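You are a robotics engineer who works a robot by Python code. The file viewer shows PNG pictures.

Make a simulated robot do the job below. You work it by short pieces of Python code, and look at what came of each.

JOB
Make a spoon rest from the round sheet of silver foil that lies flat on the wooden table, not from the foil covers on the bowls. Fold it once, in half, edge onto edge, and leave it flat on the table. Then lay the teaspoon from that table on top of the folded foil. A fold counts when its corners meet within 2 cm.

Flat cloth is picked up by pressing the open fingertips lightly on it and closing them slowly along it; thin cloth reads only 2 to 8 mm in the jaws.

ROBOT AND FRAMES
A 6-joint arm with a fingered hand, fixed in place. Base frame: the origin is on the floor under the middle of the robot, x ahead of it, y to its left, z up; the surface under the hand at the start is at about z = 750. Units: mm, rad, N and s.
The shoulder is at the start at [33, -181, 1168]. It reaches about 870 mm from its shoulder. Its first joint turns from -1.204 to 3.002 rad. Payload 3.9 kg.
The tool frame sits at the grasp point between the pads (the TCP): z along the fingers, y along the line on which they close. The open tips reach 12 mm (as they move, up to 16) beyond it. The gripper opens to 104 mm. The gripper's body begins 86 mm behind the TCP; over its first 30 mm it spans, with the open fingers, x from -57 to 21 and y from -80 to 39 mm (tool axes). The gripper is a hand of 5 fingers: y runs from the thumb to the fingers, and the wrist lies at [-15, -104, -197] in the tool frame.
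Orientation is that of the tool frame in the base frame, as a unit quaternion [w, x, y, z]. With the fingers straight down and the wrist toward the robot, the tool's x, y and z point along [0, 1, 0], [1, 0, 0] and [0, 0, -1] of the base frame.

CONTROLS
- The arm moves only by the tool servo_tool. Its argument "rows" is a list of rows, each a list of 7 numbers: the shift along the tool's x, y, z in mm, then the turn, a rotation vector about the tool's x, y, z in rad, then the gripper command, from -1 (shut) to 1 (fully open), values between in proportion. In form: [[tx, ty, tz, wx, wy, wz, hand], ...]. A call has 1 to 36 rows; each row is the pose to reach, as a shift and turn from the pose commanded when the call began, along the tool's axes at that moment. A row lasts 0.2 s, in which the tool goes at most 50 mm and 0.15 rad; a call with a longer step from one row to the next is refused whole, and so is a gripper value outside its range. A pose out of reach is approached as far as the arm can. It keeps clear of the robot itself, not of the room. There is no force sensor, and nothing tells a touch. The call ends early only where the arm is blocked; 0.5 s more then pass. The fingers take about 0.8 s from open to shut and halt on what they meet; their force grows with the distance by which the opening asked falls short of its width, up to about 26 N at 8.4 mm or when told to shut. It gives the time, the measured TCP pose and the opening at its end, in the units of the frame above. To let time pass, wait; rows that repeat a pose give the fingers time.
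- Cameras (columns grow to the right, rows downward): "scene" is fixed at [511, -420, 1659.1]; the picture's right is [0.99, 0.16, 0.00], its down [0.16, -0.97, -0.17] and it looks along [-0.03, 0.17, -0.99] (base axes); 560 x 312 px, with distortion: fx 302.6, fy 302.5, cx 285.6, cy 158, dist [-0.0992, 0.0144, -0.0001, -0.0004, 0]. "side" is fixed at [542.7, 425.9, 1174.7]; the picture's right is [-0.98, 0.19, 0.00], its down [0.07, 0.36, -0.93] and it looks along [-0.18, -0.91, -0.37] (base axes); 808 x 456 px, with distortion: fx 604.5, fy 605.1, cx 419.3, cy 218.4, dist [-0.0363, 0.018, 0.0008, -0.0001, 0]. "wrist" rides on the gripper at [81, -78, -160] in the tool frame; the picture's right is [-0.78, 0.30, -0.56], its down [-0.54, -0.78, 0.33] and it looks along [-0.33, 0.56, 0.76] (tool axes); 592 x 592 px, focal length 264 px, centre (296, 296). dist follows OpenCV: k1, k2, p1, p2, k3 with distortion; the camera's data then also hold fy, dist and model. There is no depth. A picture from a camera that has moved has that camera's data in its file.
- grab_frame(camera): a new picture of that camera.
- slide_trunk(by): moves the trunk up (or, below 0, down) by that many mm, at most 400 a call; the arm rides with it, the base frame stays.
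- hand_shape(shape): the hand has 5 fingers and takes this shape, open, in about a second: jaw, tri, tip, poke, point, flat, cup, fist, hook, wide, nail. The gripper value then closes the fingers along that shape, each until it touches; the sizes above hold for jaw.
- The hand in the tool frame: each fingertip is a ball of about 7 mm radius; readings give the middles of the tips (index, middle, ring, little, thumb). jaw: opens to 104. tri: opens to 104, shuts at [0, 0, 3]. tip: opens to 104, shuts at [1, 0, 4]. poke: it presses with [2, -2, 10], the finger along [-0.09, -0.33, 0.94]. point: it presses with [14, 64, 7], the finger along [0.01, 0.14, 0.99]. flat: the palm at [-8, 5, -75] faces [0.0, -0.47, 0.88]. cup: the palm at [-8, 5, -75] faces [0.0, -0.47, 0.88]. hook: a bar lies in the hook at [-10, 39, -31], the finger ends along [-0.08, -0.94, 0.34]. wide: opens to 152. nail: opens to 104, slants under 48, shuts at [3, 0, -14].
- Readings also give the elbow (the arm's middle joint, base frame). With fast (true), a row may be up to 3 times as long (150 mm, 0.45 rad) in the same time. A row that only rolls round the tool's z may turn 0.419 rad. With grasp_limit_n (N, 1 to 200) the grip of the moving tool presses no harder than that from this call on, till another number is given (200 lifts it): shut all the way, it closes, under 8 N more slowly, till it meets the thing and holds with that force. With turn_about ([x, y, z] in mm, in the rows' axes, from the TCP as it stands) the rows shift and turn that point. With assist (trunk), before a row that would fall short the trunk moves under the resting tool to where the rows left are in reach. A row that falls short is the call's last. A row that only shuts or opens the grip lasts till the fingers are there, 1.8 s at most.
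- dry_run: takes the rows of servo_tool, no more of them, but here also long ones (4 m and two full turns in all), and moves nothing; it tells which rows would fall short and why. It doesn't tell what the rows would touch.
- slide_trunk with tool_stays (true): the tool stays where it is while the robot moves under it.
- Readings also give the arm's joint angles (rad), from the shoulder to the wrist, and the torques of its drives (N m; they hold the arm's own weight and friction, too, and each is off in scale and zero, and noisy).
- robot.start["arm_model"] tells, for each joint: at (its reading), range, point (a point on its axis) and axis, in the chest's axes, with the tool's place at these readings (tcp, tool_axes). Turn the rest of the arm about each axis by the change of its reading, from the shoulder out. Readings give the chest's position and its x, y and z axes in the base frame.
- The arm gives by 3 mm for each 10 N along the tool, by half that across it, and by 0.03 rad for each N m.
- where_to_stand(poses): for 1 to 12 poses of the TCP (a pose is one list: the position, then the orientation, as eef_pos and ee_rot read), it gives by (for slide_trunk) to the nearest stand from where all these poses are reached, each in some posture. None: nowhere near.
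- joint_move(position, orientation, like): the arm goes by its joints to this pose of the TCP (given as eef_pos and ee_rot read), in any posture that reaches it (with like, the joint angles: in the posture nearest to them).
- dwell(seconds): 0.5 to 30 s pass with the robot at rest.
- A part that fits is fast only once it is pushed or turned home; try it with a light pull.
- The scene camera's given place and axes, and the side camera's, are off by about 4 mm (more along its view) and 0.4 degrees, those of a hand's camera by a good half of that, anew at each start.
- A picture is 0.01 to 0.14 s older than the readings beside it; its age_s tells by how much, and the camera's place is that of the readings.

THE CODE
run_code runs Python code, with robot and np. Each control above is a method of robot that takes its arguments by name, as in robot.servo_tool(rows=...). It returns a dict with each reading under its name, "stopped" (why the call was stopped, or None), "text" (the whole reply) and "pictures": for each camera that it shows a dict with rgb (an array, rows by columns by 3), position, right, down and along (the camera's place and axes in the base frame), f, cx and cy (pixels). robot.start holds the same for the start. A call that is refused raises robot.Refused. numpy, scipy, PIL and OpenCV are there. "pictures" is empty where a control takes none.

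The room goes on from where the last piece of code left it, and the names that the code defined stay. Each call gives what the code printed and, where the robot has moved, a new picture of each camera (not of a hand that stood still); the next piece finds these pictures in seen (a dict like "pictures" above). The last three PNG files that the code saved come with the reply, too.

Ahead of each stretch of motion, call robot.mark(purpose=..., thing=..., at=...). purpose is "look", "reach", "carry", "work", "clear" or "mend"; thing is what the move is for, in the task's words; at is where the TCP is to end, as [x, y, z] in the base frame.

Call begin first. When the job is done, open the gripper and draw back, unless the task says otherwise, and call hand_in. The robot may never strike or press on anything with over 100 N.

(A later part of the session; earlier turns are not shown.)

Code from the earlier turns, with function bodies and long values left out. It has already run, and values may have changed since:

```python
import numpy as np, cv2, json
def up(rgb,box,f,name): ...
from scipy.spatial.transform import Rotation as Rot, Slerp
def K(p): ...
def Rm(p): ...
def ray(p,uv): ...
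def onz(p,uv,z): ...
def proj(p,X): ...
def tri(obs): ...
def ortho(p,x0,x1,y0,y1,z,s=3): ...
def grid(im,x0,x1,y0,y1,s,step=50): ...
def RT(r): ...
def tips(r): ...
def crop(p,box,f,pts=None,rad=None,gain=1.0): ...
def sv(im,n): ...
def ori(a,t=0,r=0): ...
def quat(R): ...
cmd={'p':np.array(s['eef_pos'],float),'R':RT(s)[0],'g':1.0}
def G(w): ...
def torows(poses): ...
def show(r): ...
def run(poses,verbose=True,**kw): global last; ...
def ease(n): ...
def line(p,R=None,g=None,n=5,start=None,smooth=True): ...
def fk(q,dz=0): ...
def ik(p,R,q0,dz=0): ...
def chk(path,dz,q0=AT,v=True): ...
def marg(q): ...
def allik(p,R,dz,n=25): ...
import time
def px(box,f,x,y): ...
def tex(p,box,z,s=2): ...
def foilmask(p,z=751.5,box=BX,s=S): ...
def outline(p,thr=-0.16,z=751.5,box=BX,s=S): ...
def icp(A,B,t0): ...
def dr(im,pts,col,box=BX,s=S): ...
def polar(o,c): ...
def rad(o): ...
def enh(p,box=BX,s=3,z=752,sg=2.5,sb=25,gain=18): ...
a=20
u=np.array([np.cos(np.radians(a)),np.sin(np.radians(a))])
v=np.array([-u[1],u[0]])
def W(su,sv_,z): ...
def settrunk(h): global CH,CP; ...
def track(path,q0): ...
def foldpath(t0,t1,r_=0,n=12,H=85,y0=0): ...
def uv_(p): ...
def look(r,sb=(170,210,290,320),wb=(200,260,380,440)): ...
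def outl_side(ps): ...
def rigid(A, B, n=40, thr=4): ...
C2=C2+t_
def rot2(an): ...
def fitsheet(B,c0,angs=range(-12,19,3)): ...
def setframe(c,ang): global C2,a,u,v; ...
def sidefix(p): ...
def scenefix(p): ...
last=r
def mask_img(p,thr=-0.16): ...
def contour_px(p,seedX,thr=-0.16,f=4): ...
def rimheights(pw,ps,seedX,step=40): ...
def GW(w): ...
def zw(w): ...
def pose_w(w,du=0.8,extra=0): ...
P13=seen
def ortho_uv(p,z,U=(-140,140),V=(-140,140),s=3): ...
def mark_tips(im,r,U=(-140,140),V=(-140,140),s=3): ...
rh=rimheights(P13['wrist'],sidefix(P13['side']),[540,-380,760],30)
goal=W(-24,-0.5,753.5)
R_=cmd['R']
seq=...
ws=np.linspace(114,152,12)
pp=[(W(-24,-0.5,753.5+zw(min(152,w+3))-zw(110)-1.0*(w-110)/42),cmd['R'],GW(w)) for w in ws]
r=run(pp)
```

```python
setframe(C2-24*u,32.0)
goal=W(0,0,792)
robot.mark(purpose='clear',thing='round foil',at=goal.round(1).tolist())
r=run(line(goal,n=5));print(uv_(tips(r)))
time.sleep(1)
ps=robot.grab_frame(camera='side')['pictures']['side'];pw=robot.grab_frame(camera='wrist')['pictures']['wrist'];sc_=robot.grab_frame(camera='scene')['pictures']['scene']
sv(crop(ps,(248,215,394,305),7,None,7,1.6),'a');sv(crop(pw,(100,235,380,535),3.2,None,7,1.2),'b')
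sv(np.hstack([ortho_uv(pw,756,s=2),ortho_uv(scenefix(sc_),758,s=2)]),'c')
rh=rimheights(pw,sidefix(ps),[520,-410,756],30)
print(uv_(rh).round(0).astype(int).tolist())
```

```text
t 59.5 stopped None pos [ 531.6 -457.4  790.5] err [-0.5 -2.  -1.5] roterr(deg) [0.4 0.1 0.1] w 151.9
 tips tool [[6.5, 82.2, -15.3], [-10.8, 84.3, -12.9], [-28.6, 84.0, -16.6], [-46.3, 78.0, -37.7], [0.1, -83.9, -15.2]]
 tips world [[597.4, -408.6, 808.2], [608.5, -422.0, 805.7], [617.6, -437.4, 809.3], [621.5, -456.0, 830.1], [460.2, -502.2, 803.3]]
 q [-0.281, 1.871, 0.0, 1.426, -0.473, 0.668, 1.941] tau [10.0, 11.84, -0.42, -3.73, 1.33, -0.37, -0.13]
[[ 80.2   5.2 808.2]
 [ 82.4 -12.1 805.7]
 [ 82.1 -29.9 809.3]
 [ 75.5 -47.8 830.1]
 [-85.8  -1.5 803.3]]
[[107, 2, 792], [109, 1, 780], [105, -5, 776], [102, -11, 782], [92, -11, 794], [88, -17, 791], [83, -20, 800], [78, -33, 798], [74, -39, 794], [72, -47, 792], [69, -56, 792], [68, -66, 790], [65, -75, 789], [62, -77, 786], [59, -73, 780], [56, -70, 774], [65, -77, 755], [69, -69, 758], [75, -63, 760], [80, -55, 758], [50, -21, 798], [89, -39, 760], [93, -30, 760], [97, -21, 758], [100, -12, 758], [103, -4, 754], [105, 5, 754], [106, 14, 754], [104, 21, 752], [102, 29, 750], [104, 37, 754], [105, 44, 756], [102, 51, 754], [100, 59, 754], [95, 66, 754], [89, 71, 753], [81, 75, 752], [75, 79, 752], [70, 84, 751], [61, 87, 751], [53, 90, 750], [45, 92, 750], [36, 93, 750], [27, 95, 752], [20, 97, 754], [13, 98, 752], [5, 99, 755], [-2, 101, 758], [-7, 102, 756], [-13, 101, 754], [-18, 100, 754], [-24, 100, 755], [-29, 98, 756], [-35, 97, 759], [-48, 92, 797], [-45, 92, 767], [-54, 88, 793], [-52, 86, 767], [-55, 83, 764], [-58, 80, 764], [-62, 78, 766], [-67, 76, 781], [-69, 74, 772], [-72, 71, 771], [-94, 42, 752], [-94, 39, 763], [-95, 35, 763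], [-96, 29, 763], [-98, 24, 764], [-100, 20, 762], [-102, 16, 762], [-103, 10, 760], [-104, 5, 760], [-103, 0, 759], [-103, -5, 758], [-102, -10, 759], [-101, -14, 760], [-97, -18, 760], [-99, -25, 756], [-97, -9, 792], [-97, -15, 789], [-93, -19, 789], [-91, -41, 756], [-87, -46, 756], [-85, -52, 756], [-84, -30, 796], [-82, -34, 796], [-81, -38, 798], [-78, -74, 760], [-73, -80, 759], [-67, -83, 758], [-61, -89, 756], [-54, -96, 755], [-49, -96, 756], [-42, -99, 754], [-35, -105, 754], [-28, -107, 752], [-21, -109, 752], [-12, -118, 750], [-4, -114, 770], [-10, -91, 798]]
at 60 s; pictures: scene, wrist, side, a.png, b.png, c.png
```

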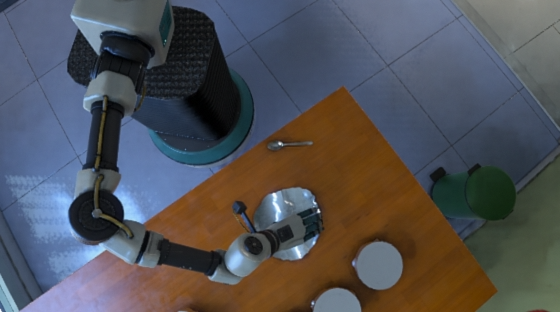

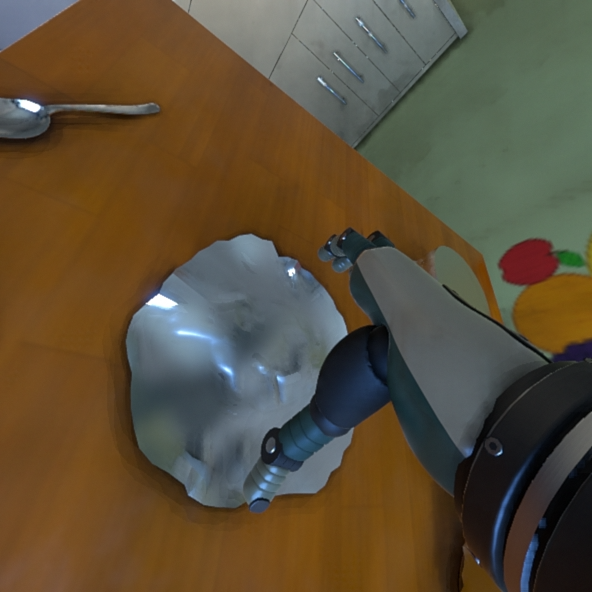

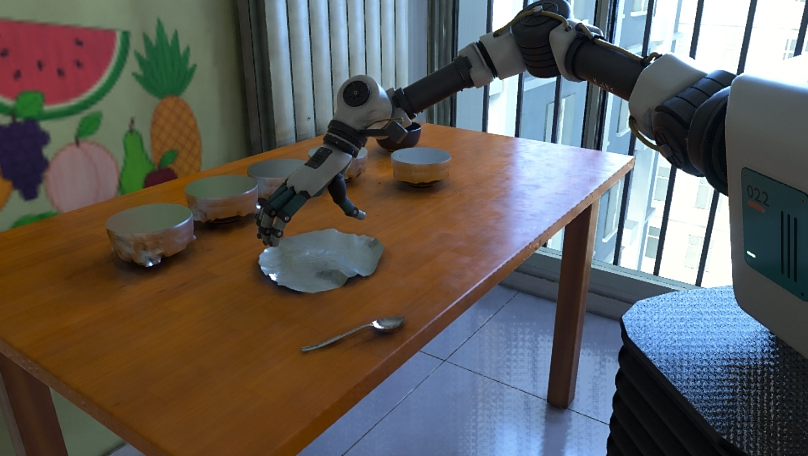

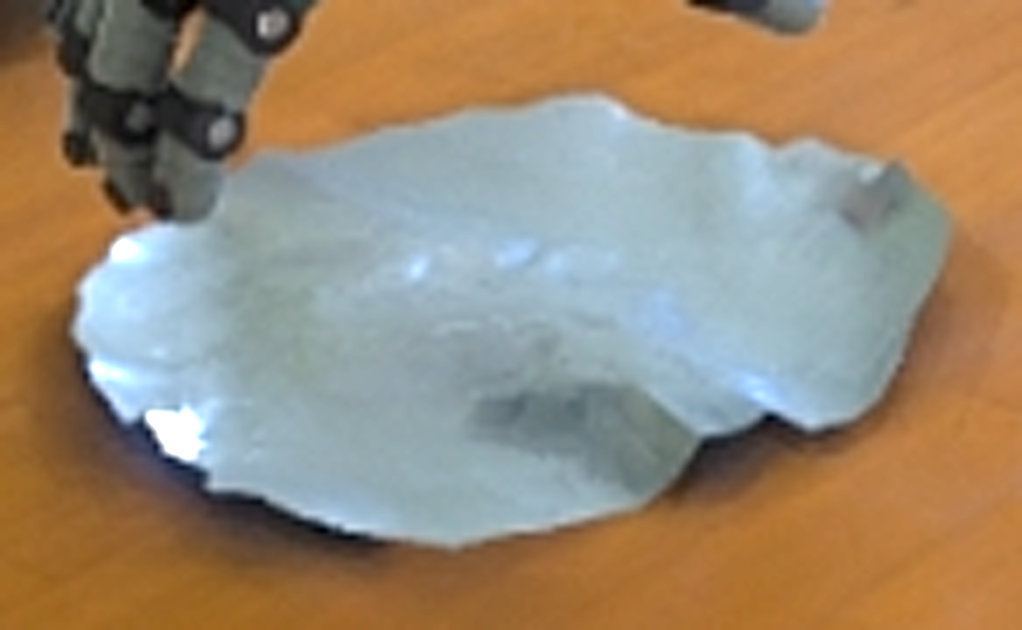

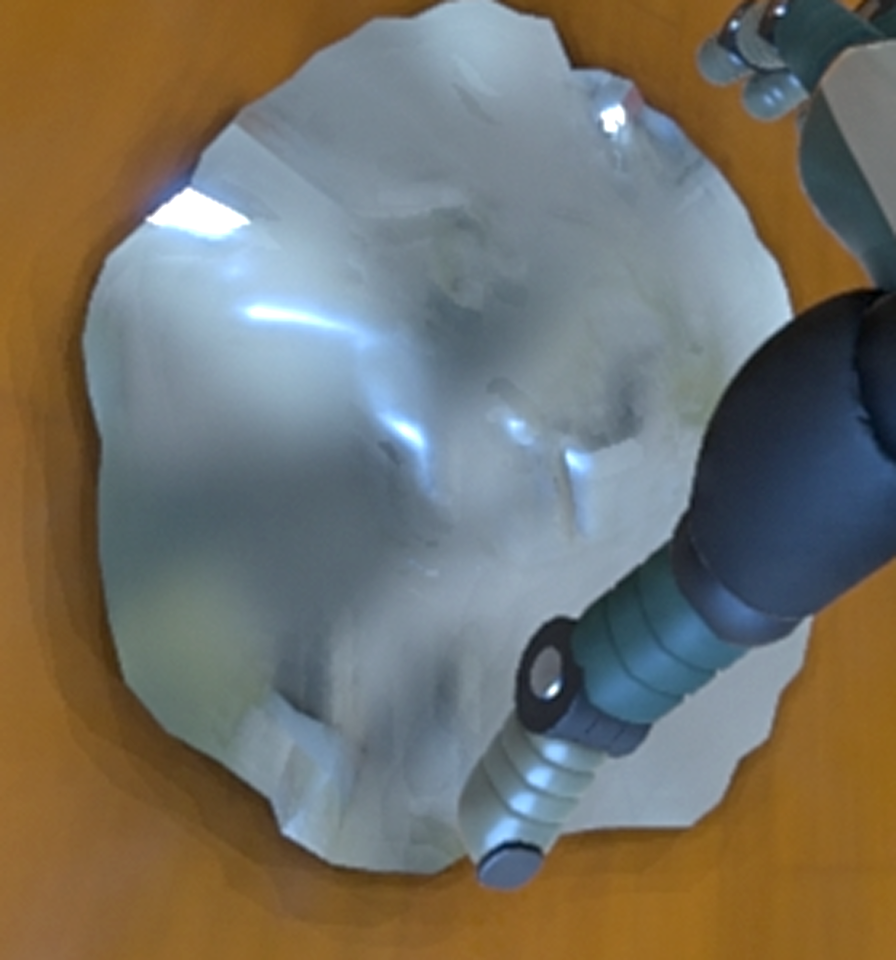

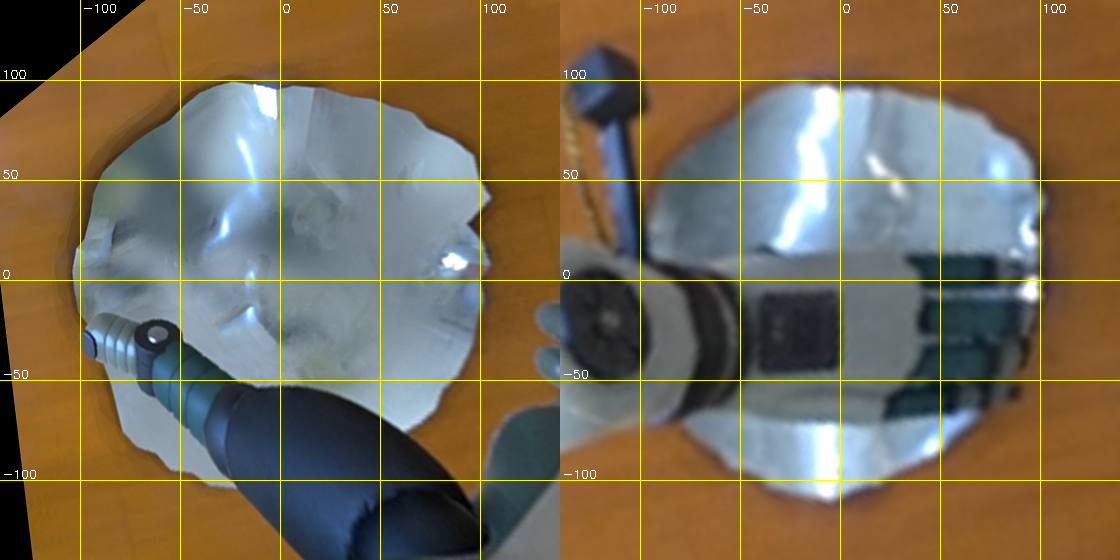

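```python
P14=seen
qc=np.array(last['joint angles'])
def tracklist(wps,q0,n=4):
    path=[]
    for (pa_,Ra),(pb,Rb) in zip(wps[:-1],wps[1:]):
        path+=line(pb,Rb,0,n,start=(np.array(pa_,float),Ra,0),smooth=False)
    return track(path,q0)
t0=time.time()
for h in (-135,-95,-60):
    settrunk(h)
    q0,e=ik(W(90,0,762),ori(a,0),np.array([-0.7,2.3,0,1.3,0.4,0.5,1.5]))
    print('trunk',h,np.array2string(q0,precision=2),round(e,1))
    for nm,wps in [('scoop',[(W(90,0,762),ori(a,0)),(W(86,0,770),ori(a,-32))]),
                   ('fold',[(W(85,0,762),ori(a,0)),(W(55,0,830),ori(a,0)),(W(0,0,855),ori(a,-5)),(W(-60,0,825),ori(a,-15)),(W(-88,0,765),ori(a,-25))]),
                   ('brake',[(W(85,0,762),ori(a,0)),(W(45,0,762),ori(a,0)),(W(25,0,792),ori(a,-45))])]:
        E,Q=tracklist(wps,q0,3);print('   ',nm,E.round(0),'step',np.abs(np.diff(Q,axis=0)).max().round(2),'marg',round(min(marg(q) for q in Q),2),np.array2string(Q[-1],precision=2))
settrunk(-135);print(time.time()-t0)
```

```text
trunk -135 [-0.66  2.26  0.    1.39  0.31  0.5   1.52] 0.0
    scoop [0. 0. 0.] step 0.4 marg 0.4 [-0.64  2.06  0.    1.63  1.24  0.67  0.45]
    fold [ 0.  0.  0.  0.  0.  0.  0. 15. 29. 35. 37. 36.] step 0.35 marg 0.36 [-0.16  1.43  0.    1.18 -0.27  1.    1.41]
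    brake [0. 0. 0. 0. 0. 0.] step 0.36 marg 0.37 [-0.43  1.64  0.    1.61  0.79  0.72  0.6 ]
trunk -95 [-0.87  2.34  0.    1.35  0.62  0.49  1.28] 0.0
    scoop [0. 0. 0.] step 0.29 marg 0.23 [-0.92  2.22  0.    1.52  1.45  0.85  0.37]
    fold [ 0.  0.  0.  0.  0.  0.  0.  3. 15. 18. 18. 15.] step 0.36 marg 0.29 [-0.33  1.41  0.    1.28 -0.15  0.82  1.26]
    brake [0. 0. 0. 0. 0. 0.] step 0.51 marg 0.28 [-0.87  1.97  0.    1.55  1.29  1.03  0.32]
trunk -60 [-1.05  2.42  0.    1.27  0.85  0.52  1.12] 0.0
    scoop [0. 0. 0.] step 0.23 marg 0.0 [-1.15  2.33  0.    1.39  1.58  0.98  0.37]
    fold [0. 0. 0. 0. 0. 0. 0. 0. 0. 0. 0. 0.] step 0.24 marg 0.19 [-0.17  1.21  0.    1.21 -0.49  0.82  1.4 ]
    brake [0. 0. 0. 0. 0. 1.] step 0.49 marg 0.0 [-1.15  2.14  0.    1.43  1.5   1.22  0.29]
2.4499661922454834
at 60 s; pictures: none, as the robot has not moved
```

```python
goal=W(95.5,3,758.2)
robot.mark(purpose='reach',thing='far edge of the round foil',at=goal.round(1).tolist())
r=robot.hand_shape(shape='jaw');last=r;cmd['g']=1.0
p0=cmd['p'].copy();Rg=ori(a,-3);sl=Slerp([0,1],Rot.concatenate([cmd['R'],Rg]))
ks=[0.06,0.22,0.45,0.68,0.87,0.97,1,1,1,1,1];zs=[792,792,792,791,788,784,779,772,765,760.5,758.2];ws=[92,76,58,42,28,22,22,28,28,28,28]
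pp=[(np.r_[(p0+(goal-p0)*k)[:2],z],sl(k),G(w)) for k,z,w in zip(ks,zs,ws)]
r=run(pp,grasp_limit_n=200);print(uv_(tips(r)))
time.sleep(0.5)
ps,pw=look(r,(215,215,325,305),(200,250,380,430))
```

```text
t 63.0 stopped None pos [ 610.7 -403.3  763.6] err [-0.8 -1.   5.4] roterr(deg) [-0.   0.4  0.2] w 28.7
 tips tool [[6.2, 20.8, 4.3], [-10.9, 21.1, 3.4], [-27.3, 21.7, 1.6], [-41.6, 23.4, -11.8], [0.4, -22.7, 2.9]]
 tips world [[625.1, -386.9, 760.3], [634.5, -401.2, 761.2], [643.7, -414.8, 762.9], [652.2, -426.4, 776.4], [591.4, -415.0, 759.7]]
 q [-0.642, 2.255, 0.0, 1.44, 0.394, 0.468, 1.431] tau [8.64, 6.09, -0.4, -3.92, 0.25, -0.12, -0.15]
[[115.2   8.9 760.3]
 [115.5  -8.2 761.2]
 [116.1 -24.6 762.9]
 [117.2 -39.  776.4]
 [ 71.7   2.9 759.7]]
at 63 s; pictures: scene, wrist, side, a.png, b.png
```

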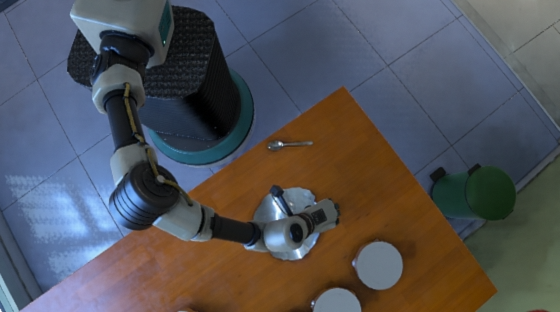

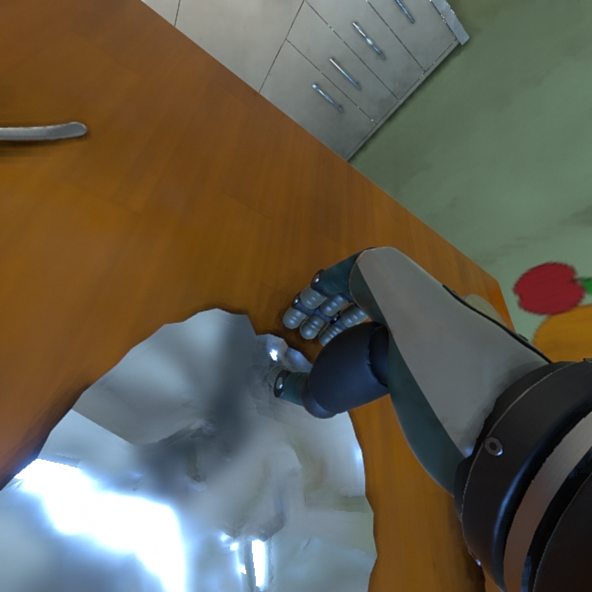

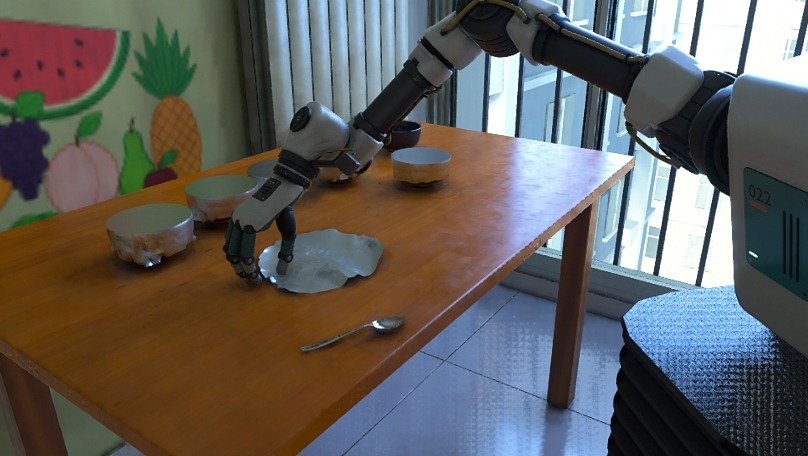

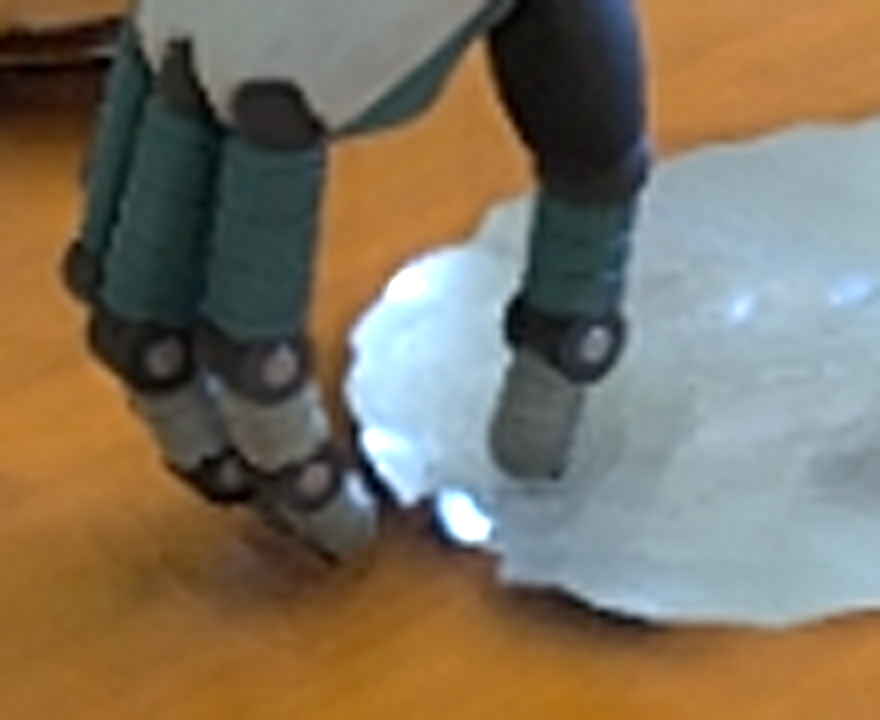

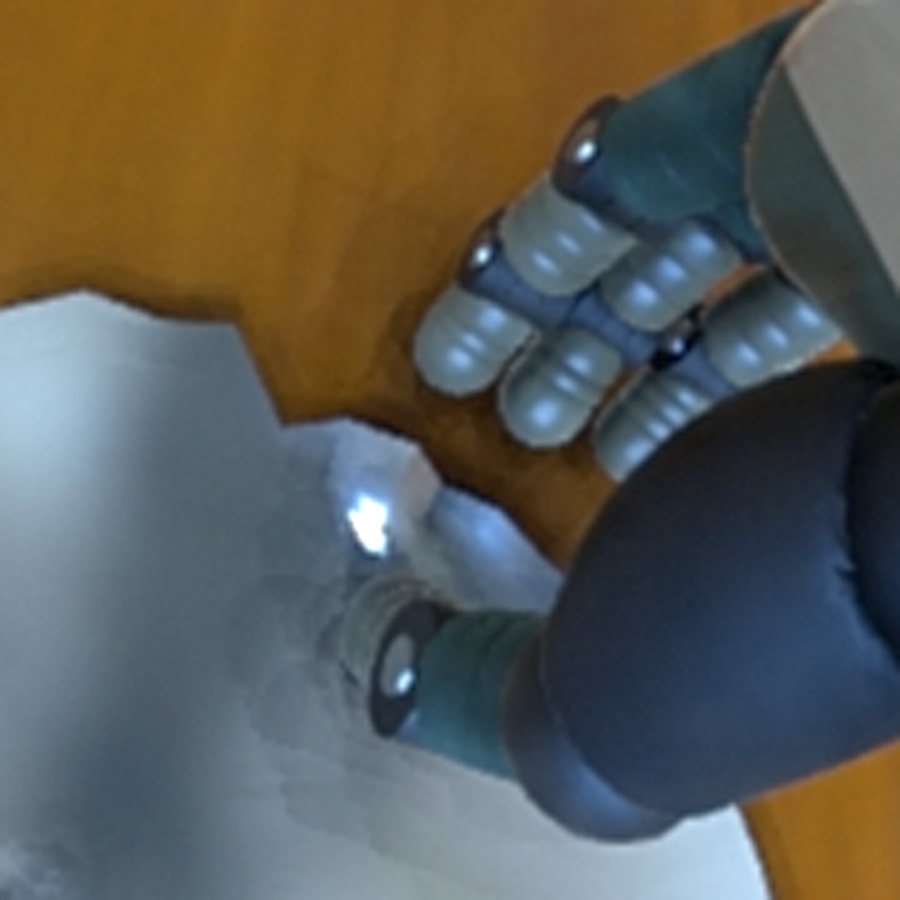

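```python
P15=seen
sdf=sidefix(ps);bs=(215,215);bw=(200,250)
for nm,s_,w_ in [('lip',(500,582),(235,323)),('notch',(498,553),(283,425)),('b',(468,547),(345,418)),('c',(440,522),(415,443)),('dent',(437,490),(442,485)),('e',(405,505),(500,508))]:
    X,e=tri([(sdf,px(bs,8,*s_)),(pw,px(bw,5,*w_))]);print(nm,e,uv_(X))
sv(mark_tips(ortho_uv(pw,756,(40,140),(-60,60),7),last,(40,140),(-60,60),7),'c')
```

```text
lip [0.3, 0.3] [[102.1  39.8 754. ]]
notch [0.8, 0.8] [[ 94.   25.7 751.1]]
b [1.0, 1.0] [[ 98.   19.  752.2]]
c [2.0, 2.0] [[ 98.6   8.7 754.2]]
dent [1.1, 1.1] [[ 94.4   2.4 756.4]]
e [3.3, 3.3] [[ 97.1  -9.  751.3]]
at 63 s; pictures: c.png
```

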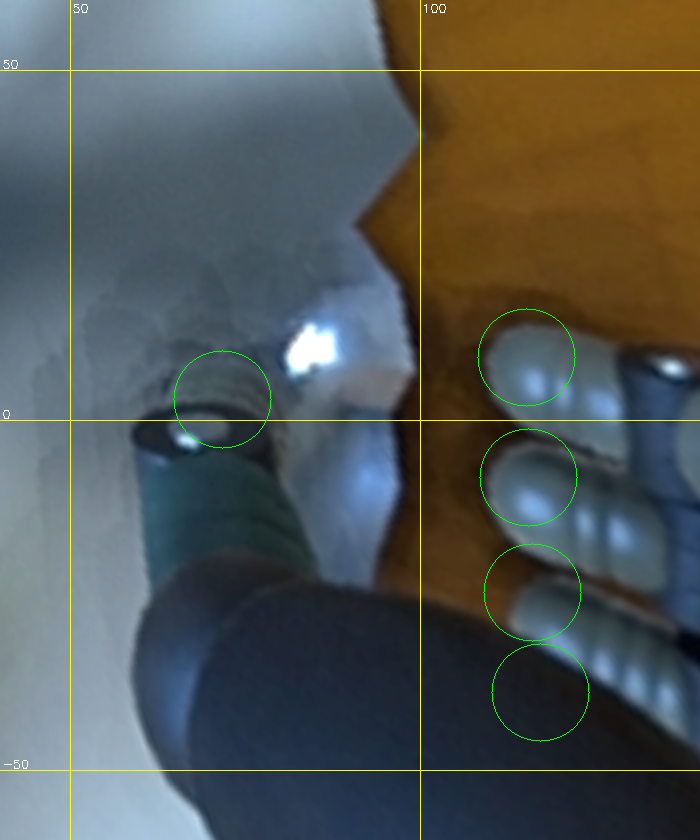

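```python
def about_thumb(Tw,w,t,yaw=None):
    R=ori(a if yaw is None else yaw,t);return (np.array(Tw)-R.apply([0.4,-(8+0.51*w),2.9]),R,G(w))
Tw=about_thumb([0,0,0],28,-3)[0]*-1+cmd['p'];print(uv_(Tw))
Tw[2]=756.2
pp=[about_thumb(Tw,w,t) for w,t in ((24.5,-1),(21,0),(17.5,0),(14,-1),(14,-7),(10.5,-13),(10.5,-19),(7,-25),(7,-29))]
robot.mark(purpose='work',thing='turn up the far edge of the round foil',at=pp[-1][0].round(1).tolist())
r=run(pp,grasp_limit_n=3);print(uv_(tips(r)))
time.sleep(0.5)
ps,pw=look(r,(215,215,325,305),(200,250,380,430))
```

```text
[[ 73.4   3.4 754.1]]
t 65.3 stopped None pos [ 599.  -409.9  765.9] err [-1.2 -0.5  1.6] roterr(deg) [ 0.1  0.4 -0.1] w 17.1
 tips tool [[6.4, 14.3, 4.2], [-10.8, 12.9, 3.8], [-26.2, 9.6, 0.8], [-42.9, 11.7, -11.8], [1.0, -12.0, 1.3]]
 tips world [[608.0, -396.8, 769.1], [615.9, -412.1, 768.7], [620.3, -427.5, 769.7], [625.6, -444.0, 781.6], [590.0, -414.2, 759.0]]
 q [-0.581, 2.025, 0.0, 1.672, 1.155, 0.557, 0.501] tau [9.95, 8.33, -0.29, -3.72, 0.2, 0.48, -0.15]
[[ 95.4   9.5 769.1]
 [ 94.   -7.7 768.7]
 [ 89.6 -23.1 769.7]
 [ 85.3 -39.8 781.6]
 [ 71.    4.2 759. ]]
at 66 s; pictures: scene, wrist, side, a.png, b.png
```

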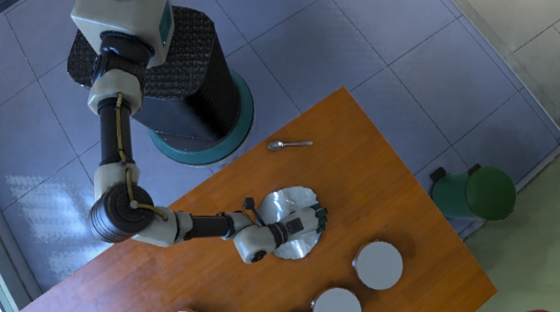

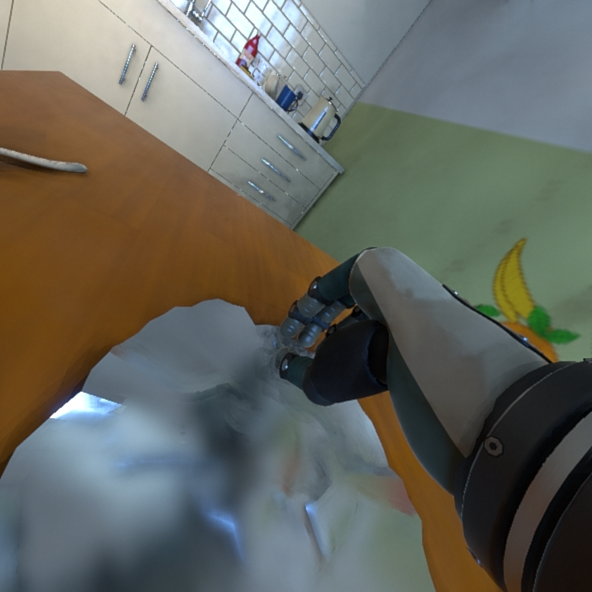

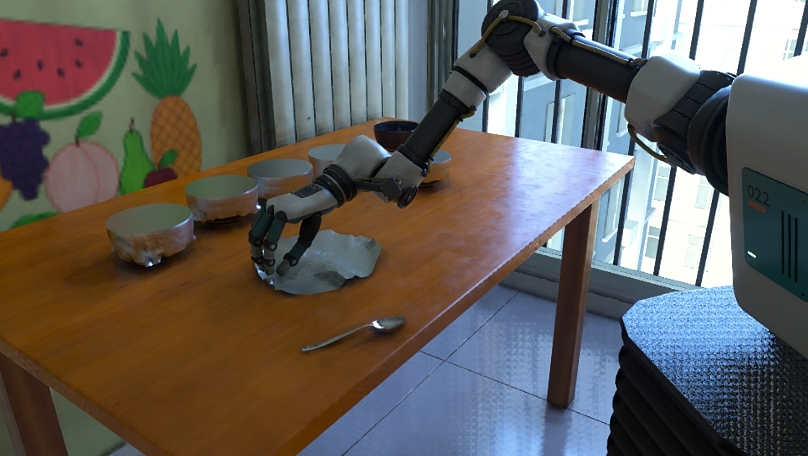

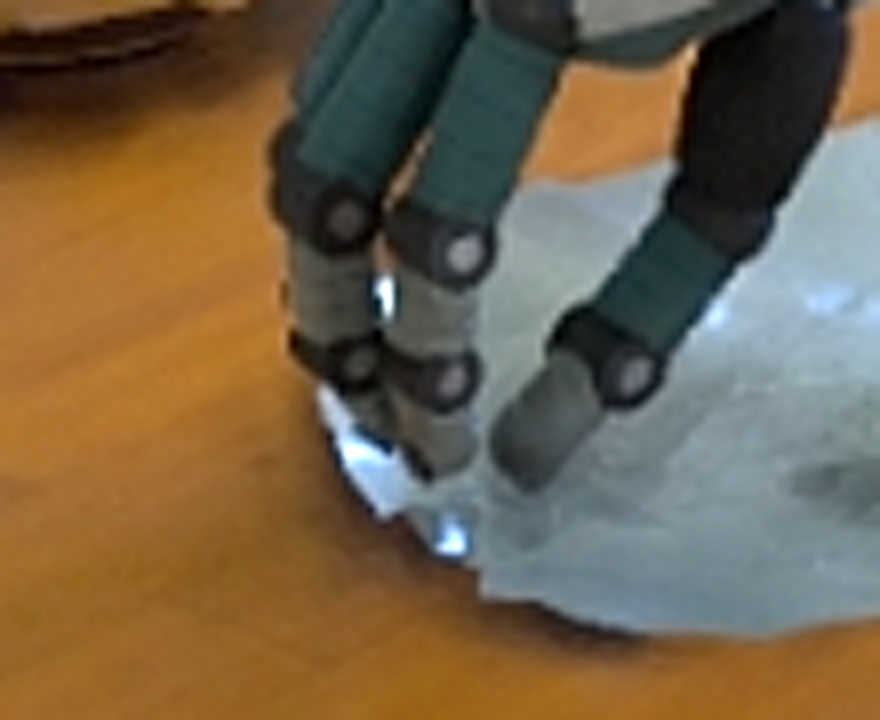

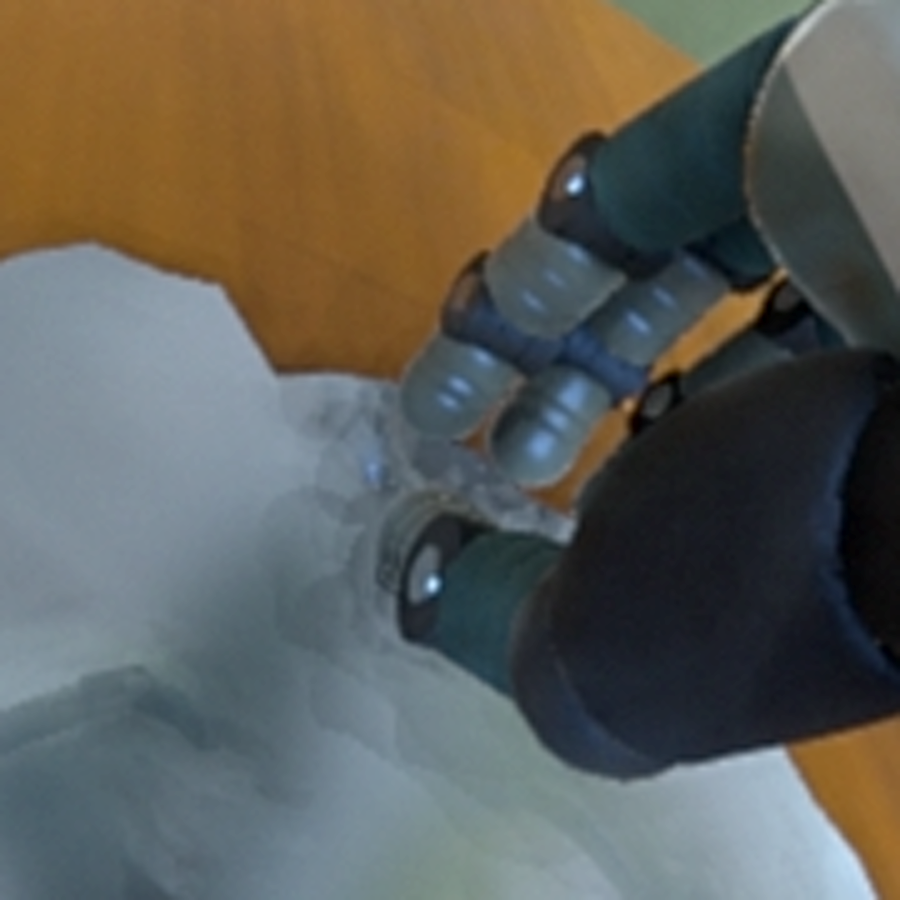

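```python
pp=[about_thumb(Tw,w,t) for w,t in ((22,-27),(28,-20),(28,-12),(28,-4),(28,0.5))]
robot.mark(purpose='mend',thing='turn up the far edge of the round foil',at=about_thumb(Tw,17,0.5)[0].round(1).tolist())
r=run(pp,grasp_limit_n=200);print(uv_(tips(r)))
r=run([about_thumb(Tw,w,0.5) for w in (24.5,21,17.5,17.5)],grasp_limit_n=4);print(uv_(tips(r)))
time.sleep(0.5)
ps,pw=look(r,(215,215,325,305),(200,250,380,430))
print(robot.dry_run(rows=[[0,0,0,0,0,0,cmd['g']]])['text'])
```

```text
t 67.5 stopped None pos [ 612.7 -402.1  762.5] err [1.  0.1 3.6] roterr(deg) [-0.2 -0.   0.1] w 31.1
 tips tool [[5.7, 20.8, 3.7], [-11.0, 21.7, 4.3], [-26.8, 20.6, 1.4], [-43.2, 22.0, -12.6], [-0.4, -26.1, 3.1]]
 tips world [[627.3, -386.2, 758.6], [636.9, -399.9, 758.0], [644.4, -413.9, 761.0], [654.4, -426.9, 775.0], [590.8, -416.3, 759.7]]
 q [-0.653, 2.285, 0.0, 1.401, 0.284, 0.49, 1.559] tau [10.3, 5.49, -0.35, -5.69, 0.2, -0.3, -0.22]
[[117.4   8.3 758.6]
 [118.3  -8.4 758. ]
 [117.2 -24.2 761. ]
 [118.8 -40.6 775. ]
 [ 70.5   2.1 759.7]]
t 68.9 stopped None pos [ 607.6 -404.   762.3] err [0.4 1.  3.3] roterr(deg) [-0.1 -0.1 -0.2] w 17.9
 tips tool [[5.2, 17.3, 3.7], [-11.2, 15.3, 3.6], [-27.4, 14.2, 0.5], [-42.7, 16.0, -12.1], [0.0, -14.8, 1.8]]
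 tips world [[619.5, -390.5, 758.5], [626.5, -405.5, 758.6], [634.1, -419.8, 761.7], [643.8, -431.8, 774.4], [595.0, -411.8, 760.6]]
 q [-0.637, 2.264, 0.0, 1.415, 0.26, 0.483, 1.566] tau [10.19, 5.06, -0.37, -4.68, 0.02, 0.04, -0.2]
[[108.6   8.8 758.5]
 [106.5  -7.6 758.6]
 [105.4 -23.8 761.7]
 [107.3 -39.1 774.4]
 [ 76.5   3.7 760.6]]
every row is in reach
fingertips at the last pose, as now bent (base frame): [[617.0, -391.0, 755.0], [625.0, -406.0, 755.0], [634.0, -419.0, 758.0], [643.0, -432.0, 771.0], [592.0, -413.0, 757.0]]
at 69 s; pictures: scene, wrist, side, a.png, b.png
```

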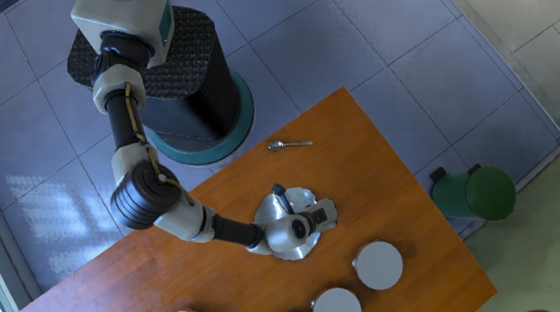

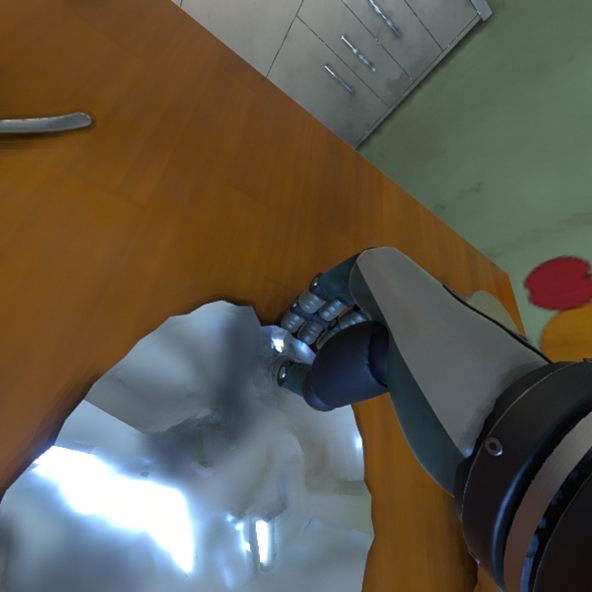

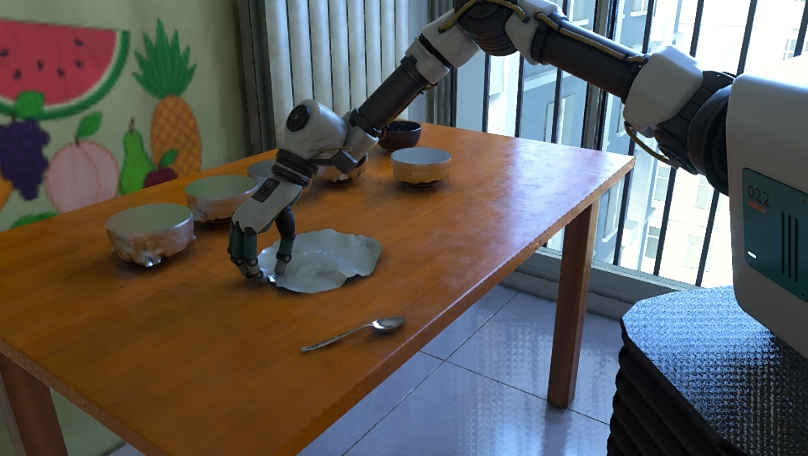

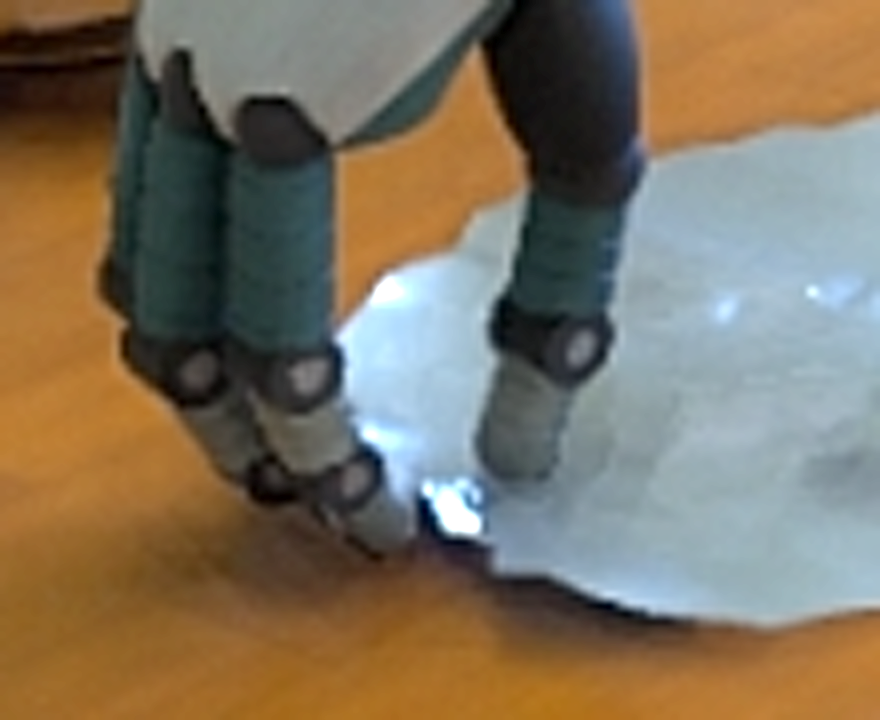

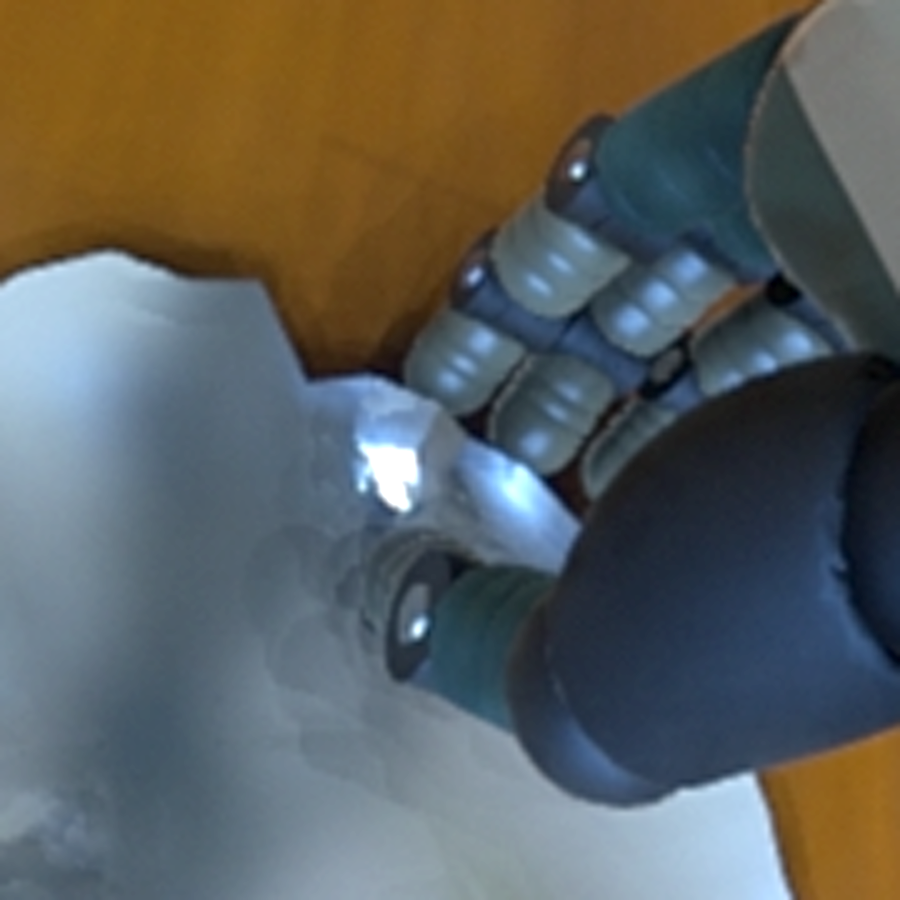

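```python
pp=[about_thumb(Tw,w,t) for w,t in ((14,0.5),(14,-3),(10.5,-6),(10.5,-9),(7,-12),(7,-15),(7,-15))]
robot.mark(purpose='work',thing='turn up the far edge of the round foil',at=pp[-1][0].round(1).tolist())
r=run(pp,grasp_limit_n=4);print(uv_(tips(r)))
time.sleep(0.5)
ps,pw=look(r,(215,215,325,305),(200,250,380,430))
print(robot.dry_run(rows=[[0,0,0,0,0,0,cmd['g']]])['text'])
```

```text
t 70.9 stopped None pos [ 599.7 -409.3  762.7] err [-1.9 -0.8  0.7] roterr(deg) [-0.2  0.4  0.1] w 8.5
 tips tool [[6.3, 9.1, 2.8], [-11.4, 9.5, 2.6], [-26.8, 5.7, -0.2], [-42.9, 8.0, -11.3], [0.4, -5.0, 1.6]]
 tips world [[604.4, -398.9, 762.3], [614.1, -413.7, 762.6], [618.6, -429.1, 764.3], [626.7, -443.0, 775.6], [595.7, -411.3, 759.9]]
 q [-0.572, 2.101, 0.0, 1.6, 0.75, 0.412, 0.955] tau [11.17, 7.52, -0.3, -4.37, 0.46, 0.23, -0.15]
[[ 91.3   9.6 762.3]
 [ 91.6  -8.1 762.6]
 [ 87.3 -23.5 764.3]
 [ 86.8 -39.6 775.6]
 [ 77.3   3.7 759.9]]
every row is in reach
fingertips at the last pose, as now bent (base frame): [[604.0, -399.0, 762.0], [615.0, -412.0, 761.0], [620.0, -428.0, 764.0], [627.0, -442.0, 776.0], [596.0, -411.0, 760.0]]
at 71 s; pictures: scene, wrist, side, a.png, b.png
```

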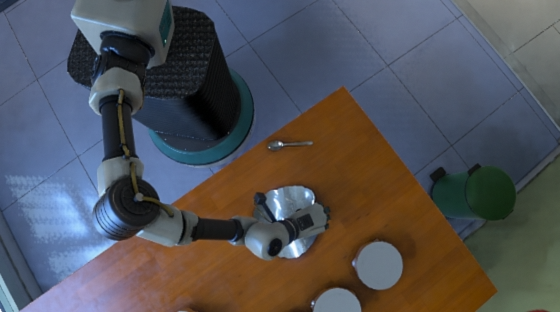

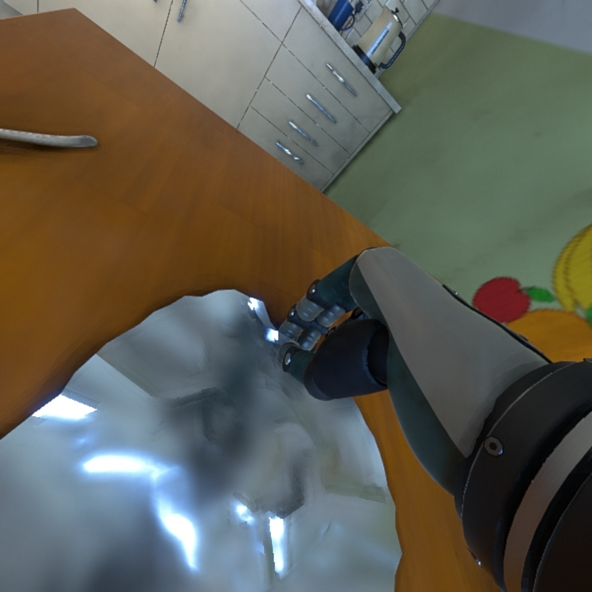

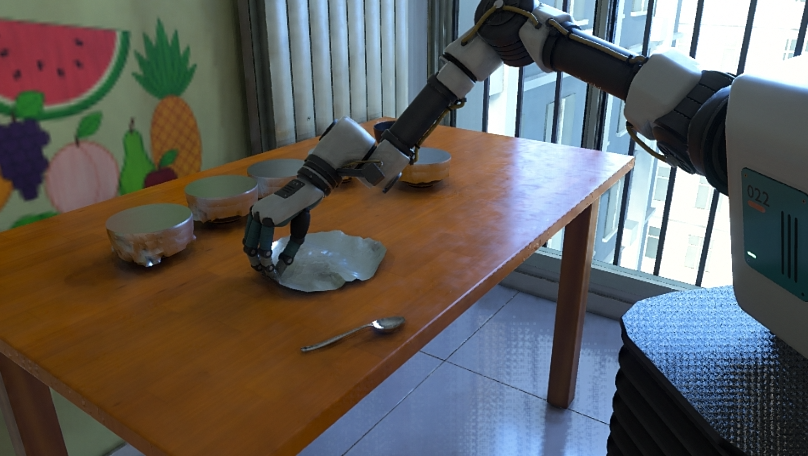

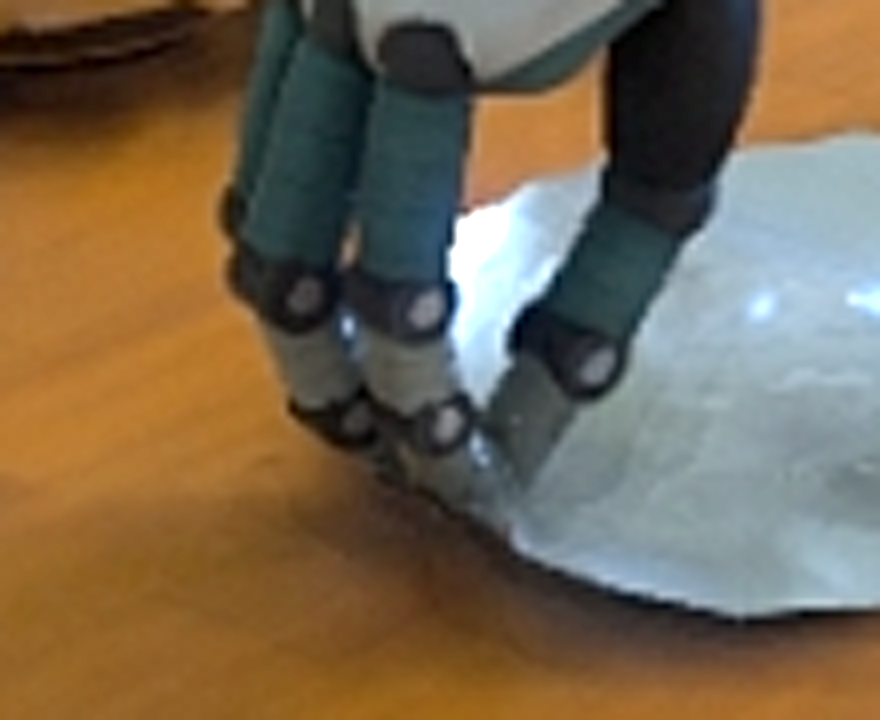

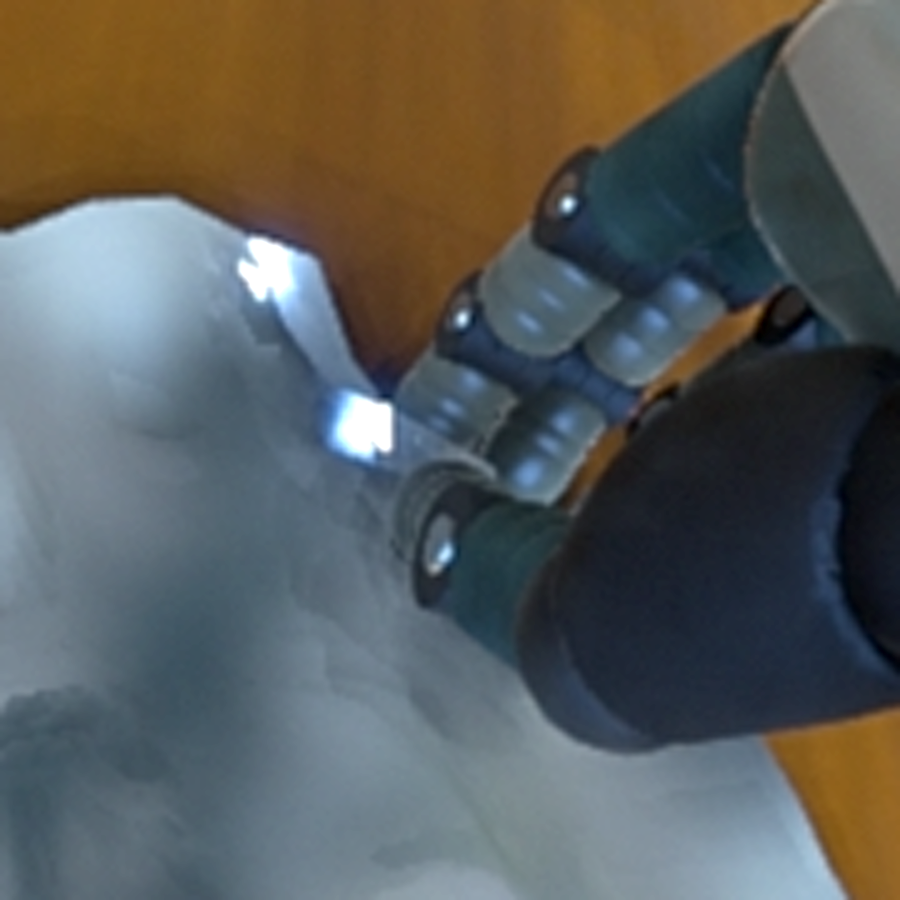

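```python
Tw2=Tw+np.r_[u*1.0,0.8]
pp=[about_thumb(Tw2,w,t) for w,t in ((13,-14),(13,-7),(13,0),(13,3))]
robot.mark(purpose='reach',thing='turned-up far edge of the round foil',at=pp[-1][0].round(1).tolist())
r=run(pp,grasp_limit_n=10);print(uv_(tips(r)))
ps1,pw1=look(r,(215,215,325,305),(200,250,380,430));sv(crop(pw1,(230,280,350,400),8,None,7,1.3),'c')
r=run([about_thumb(Tw2,w,3) for w in (8,3.5,0,0)],grasp_limit_n=10);print(uv_(tips(r)))
time.sleep(0.5)
ps,pw=look(r,(215,215,325,305),(230,280,350,400))
```

```text
t 72.6 stopped None pos [ 606.8 -404.9  763.5] err [0.7 0.8 4.4] roterr(deg) [ 0.2 -0.2 -0.1] w 15.4
 tips tool [[5.8, 13.7, 4.1], [-11.5, 13.8, 3.6], [-27.5, 14.4, -0.7], [-42.6, 15.3, -11.9], [0.1, -18.2, 2.5]]
 tips world [[615.2, -392.8, 758.7], [624.4, -407.5, 759.2], [633.6, -420.6, 763.5], [642.8, -432.7, 774.6], [591.2, -414.5, 761.9]]
 q [-0.642, 2.285, 0.0, 1.388, 0.188, 0.508, 1.649] tau [10.99, 5.03, -0.39, -4.45, 0.2, -0.14, -0.27]
[[103.6   9.1 758.7]
 [103.7  -8.2 759.2]
 [104.5 -24.2 763.5]
 [105.9 -39.3 774.6]
 [ 71.8   3.4 761.9]]
t 73.9 stopped None pos [ 599.4 -409.7  760.3] err [-1.1 -0.5  0.8] roterr(deg) [ 0.1 -0.1  0. ] w 8.1
 tips tool [[6.2, 7.9, 3.4], [-10.5, 6.9, 1.9], [-27.1, 4.7, -0.2], [-42.7, 7.4, -12.3], [0.0, -4.1, -0.3]]
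 tips world [[602.7, -400.3, 756.5], [610.7, -415.0, 758.1], [617.8, -430.2, 760.3], [628.8, -441.6, 772.2], [595.9, -411.9, 760.8]]
 q [-0.625, 2.255, 0.0, 1.398, 0.141, 0.508, 1.667] tau [12.63, 6.1, -0.34, -5.77, 0.6, 0.02, -0.12]
[[ 89.    9.3 756.5]
 [ 88.1  -7.4 758.1]
 [ 86.  -24.  760.3]
 [ 89.3 -39.5 772.2]
 [ 77.2   3.1 760.8]]
at 74 s; pictures: scene, wrist, side, c.png, a.png, b.png
```

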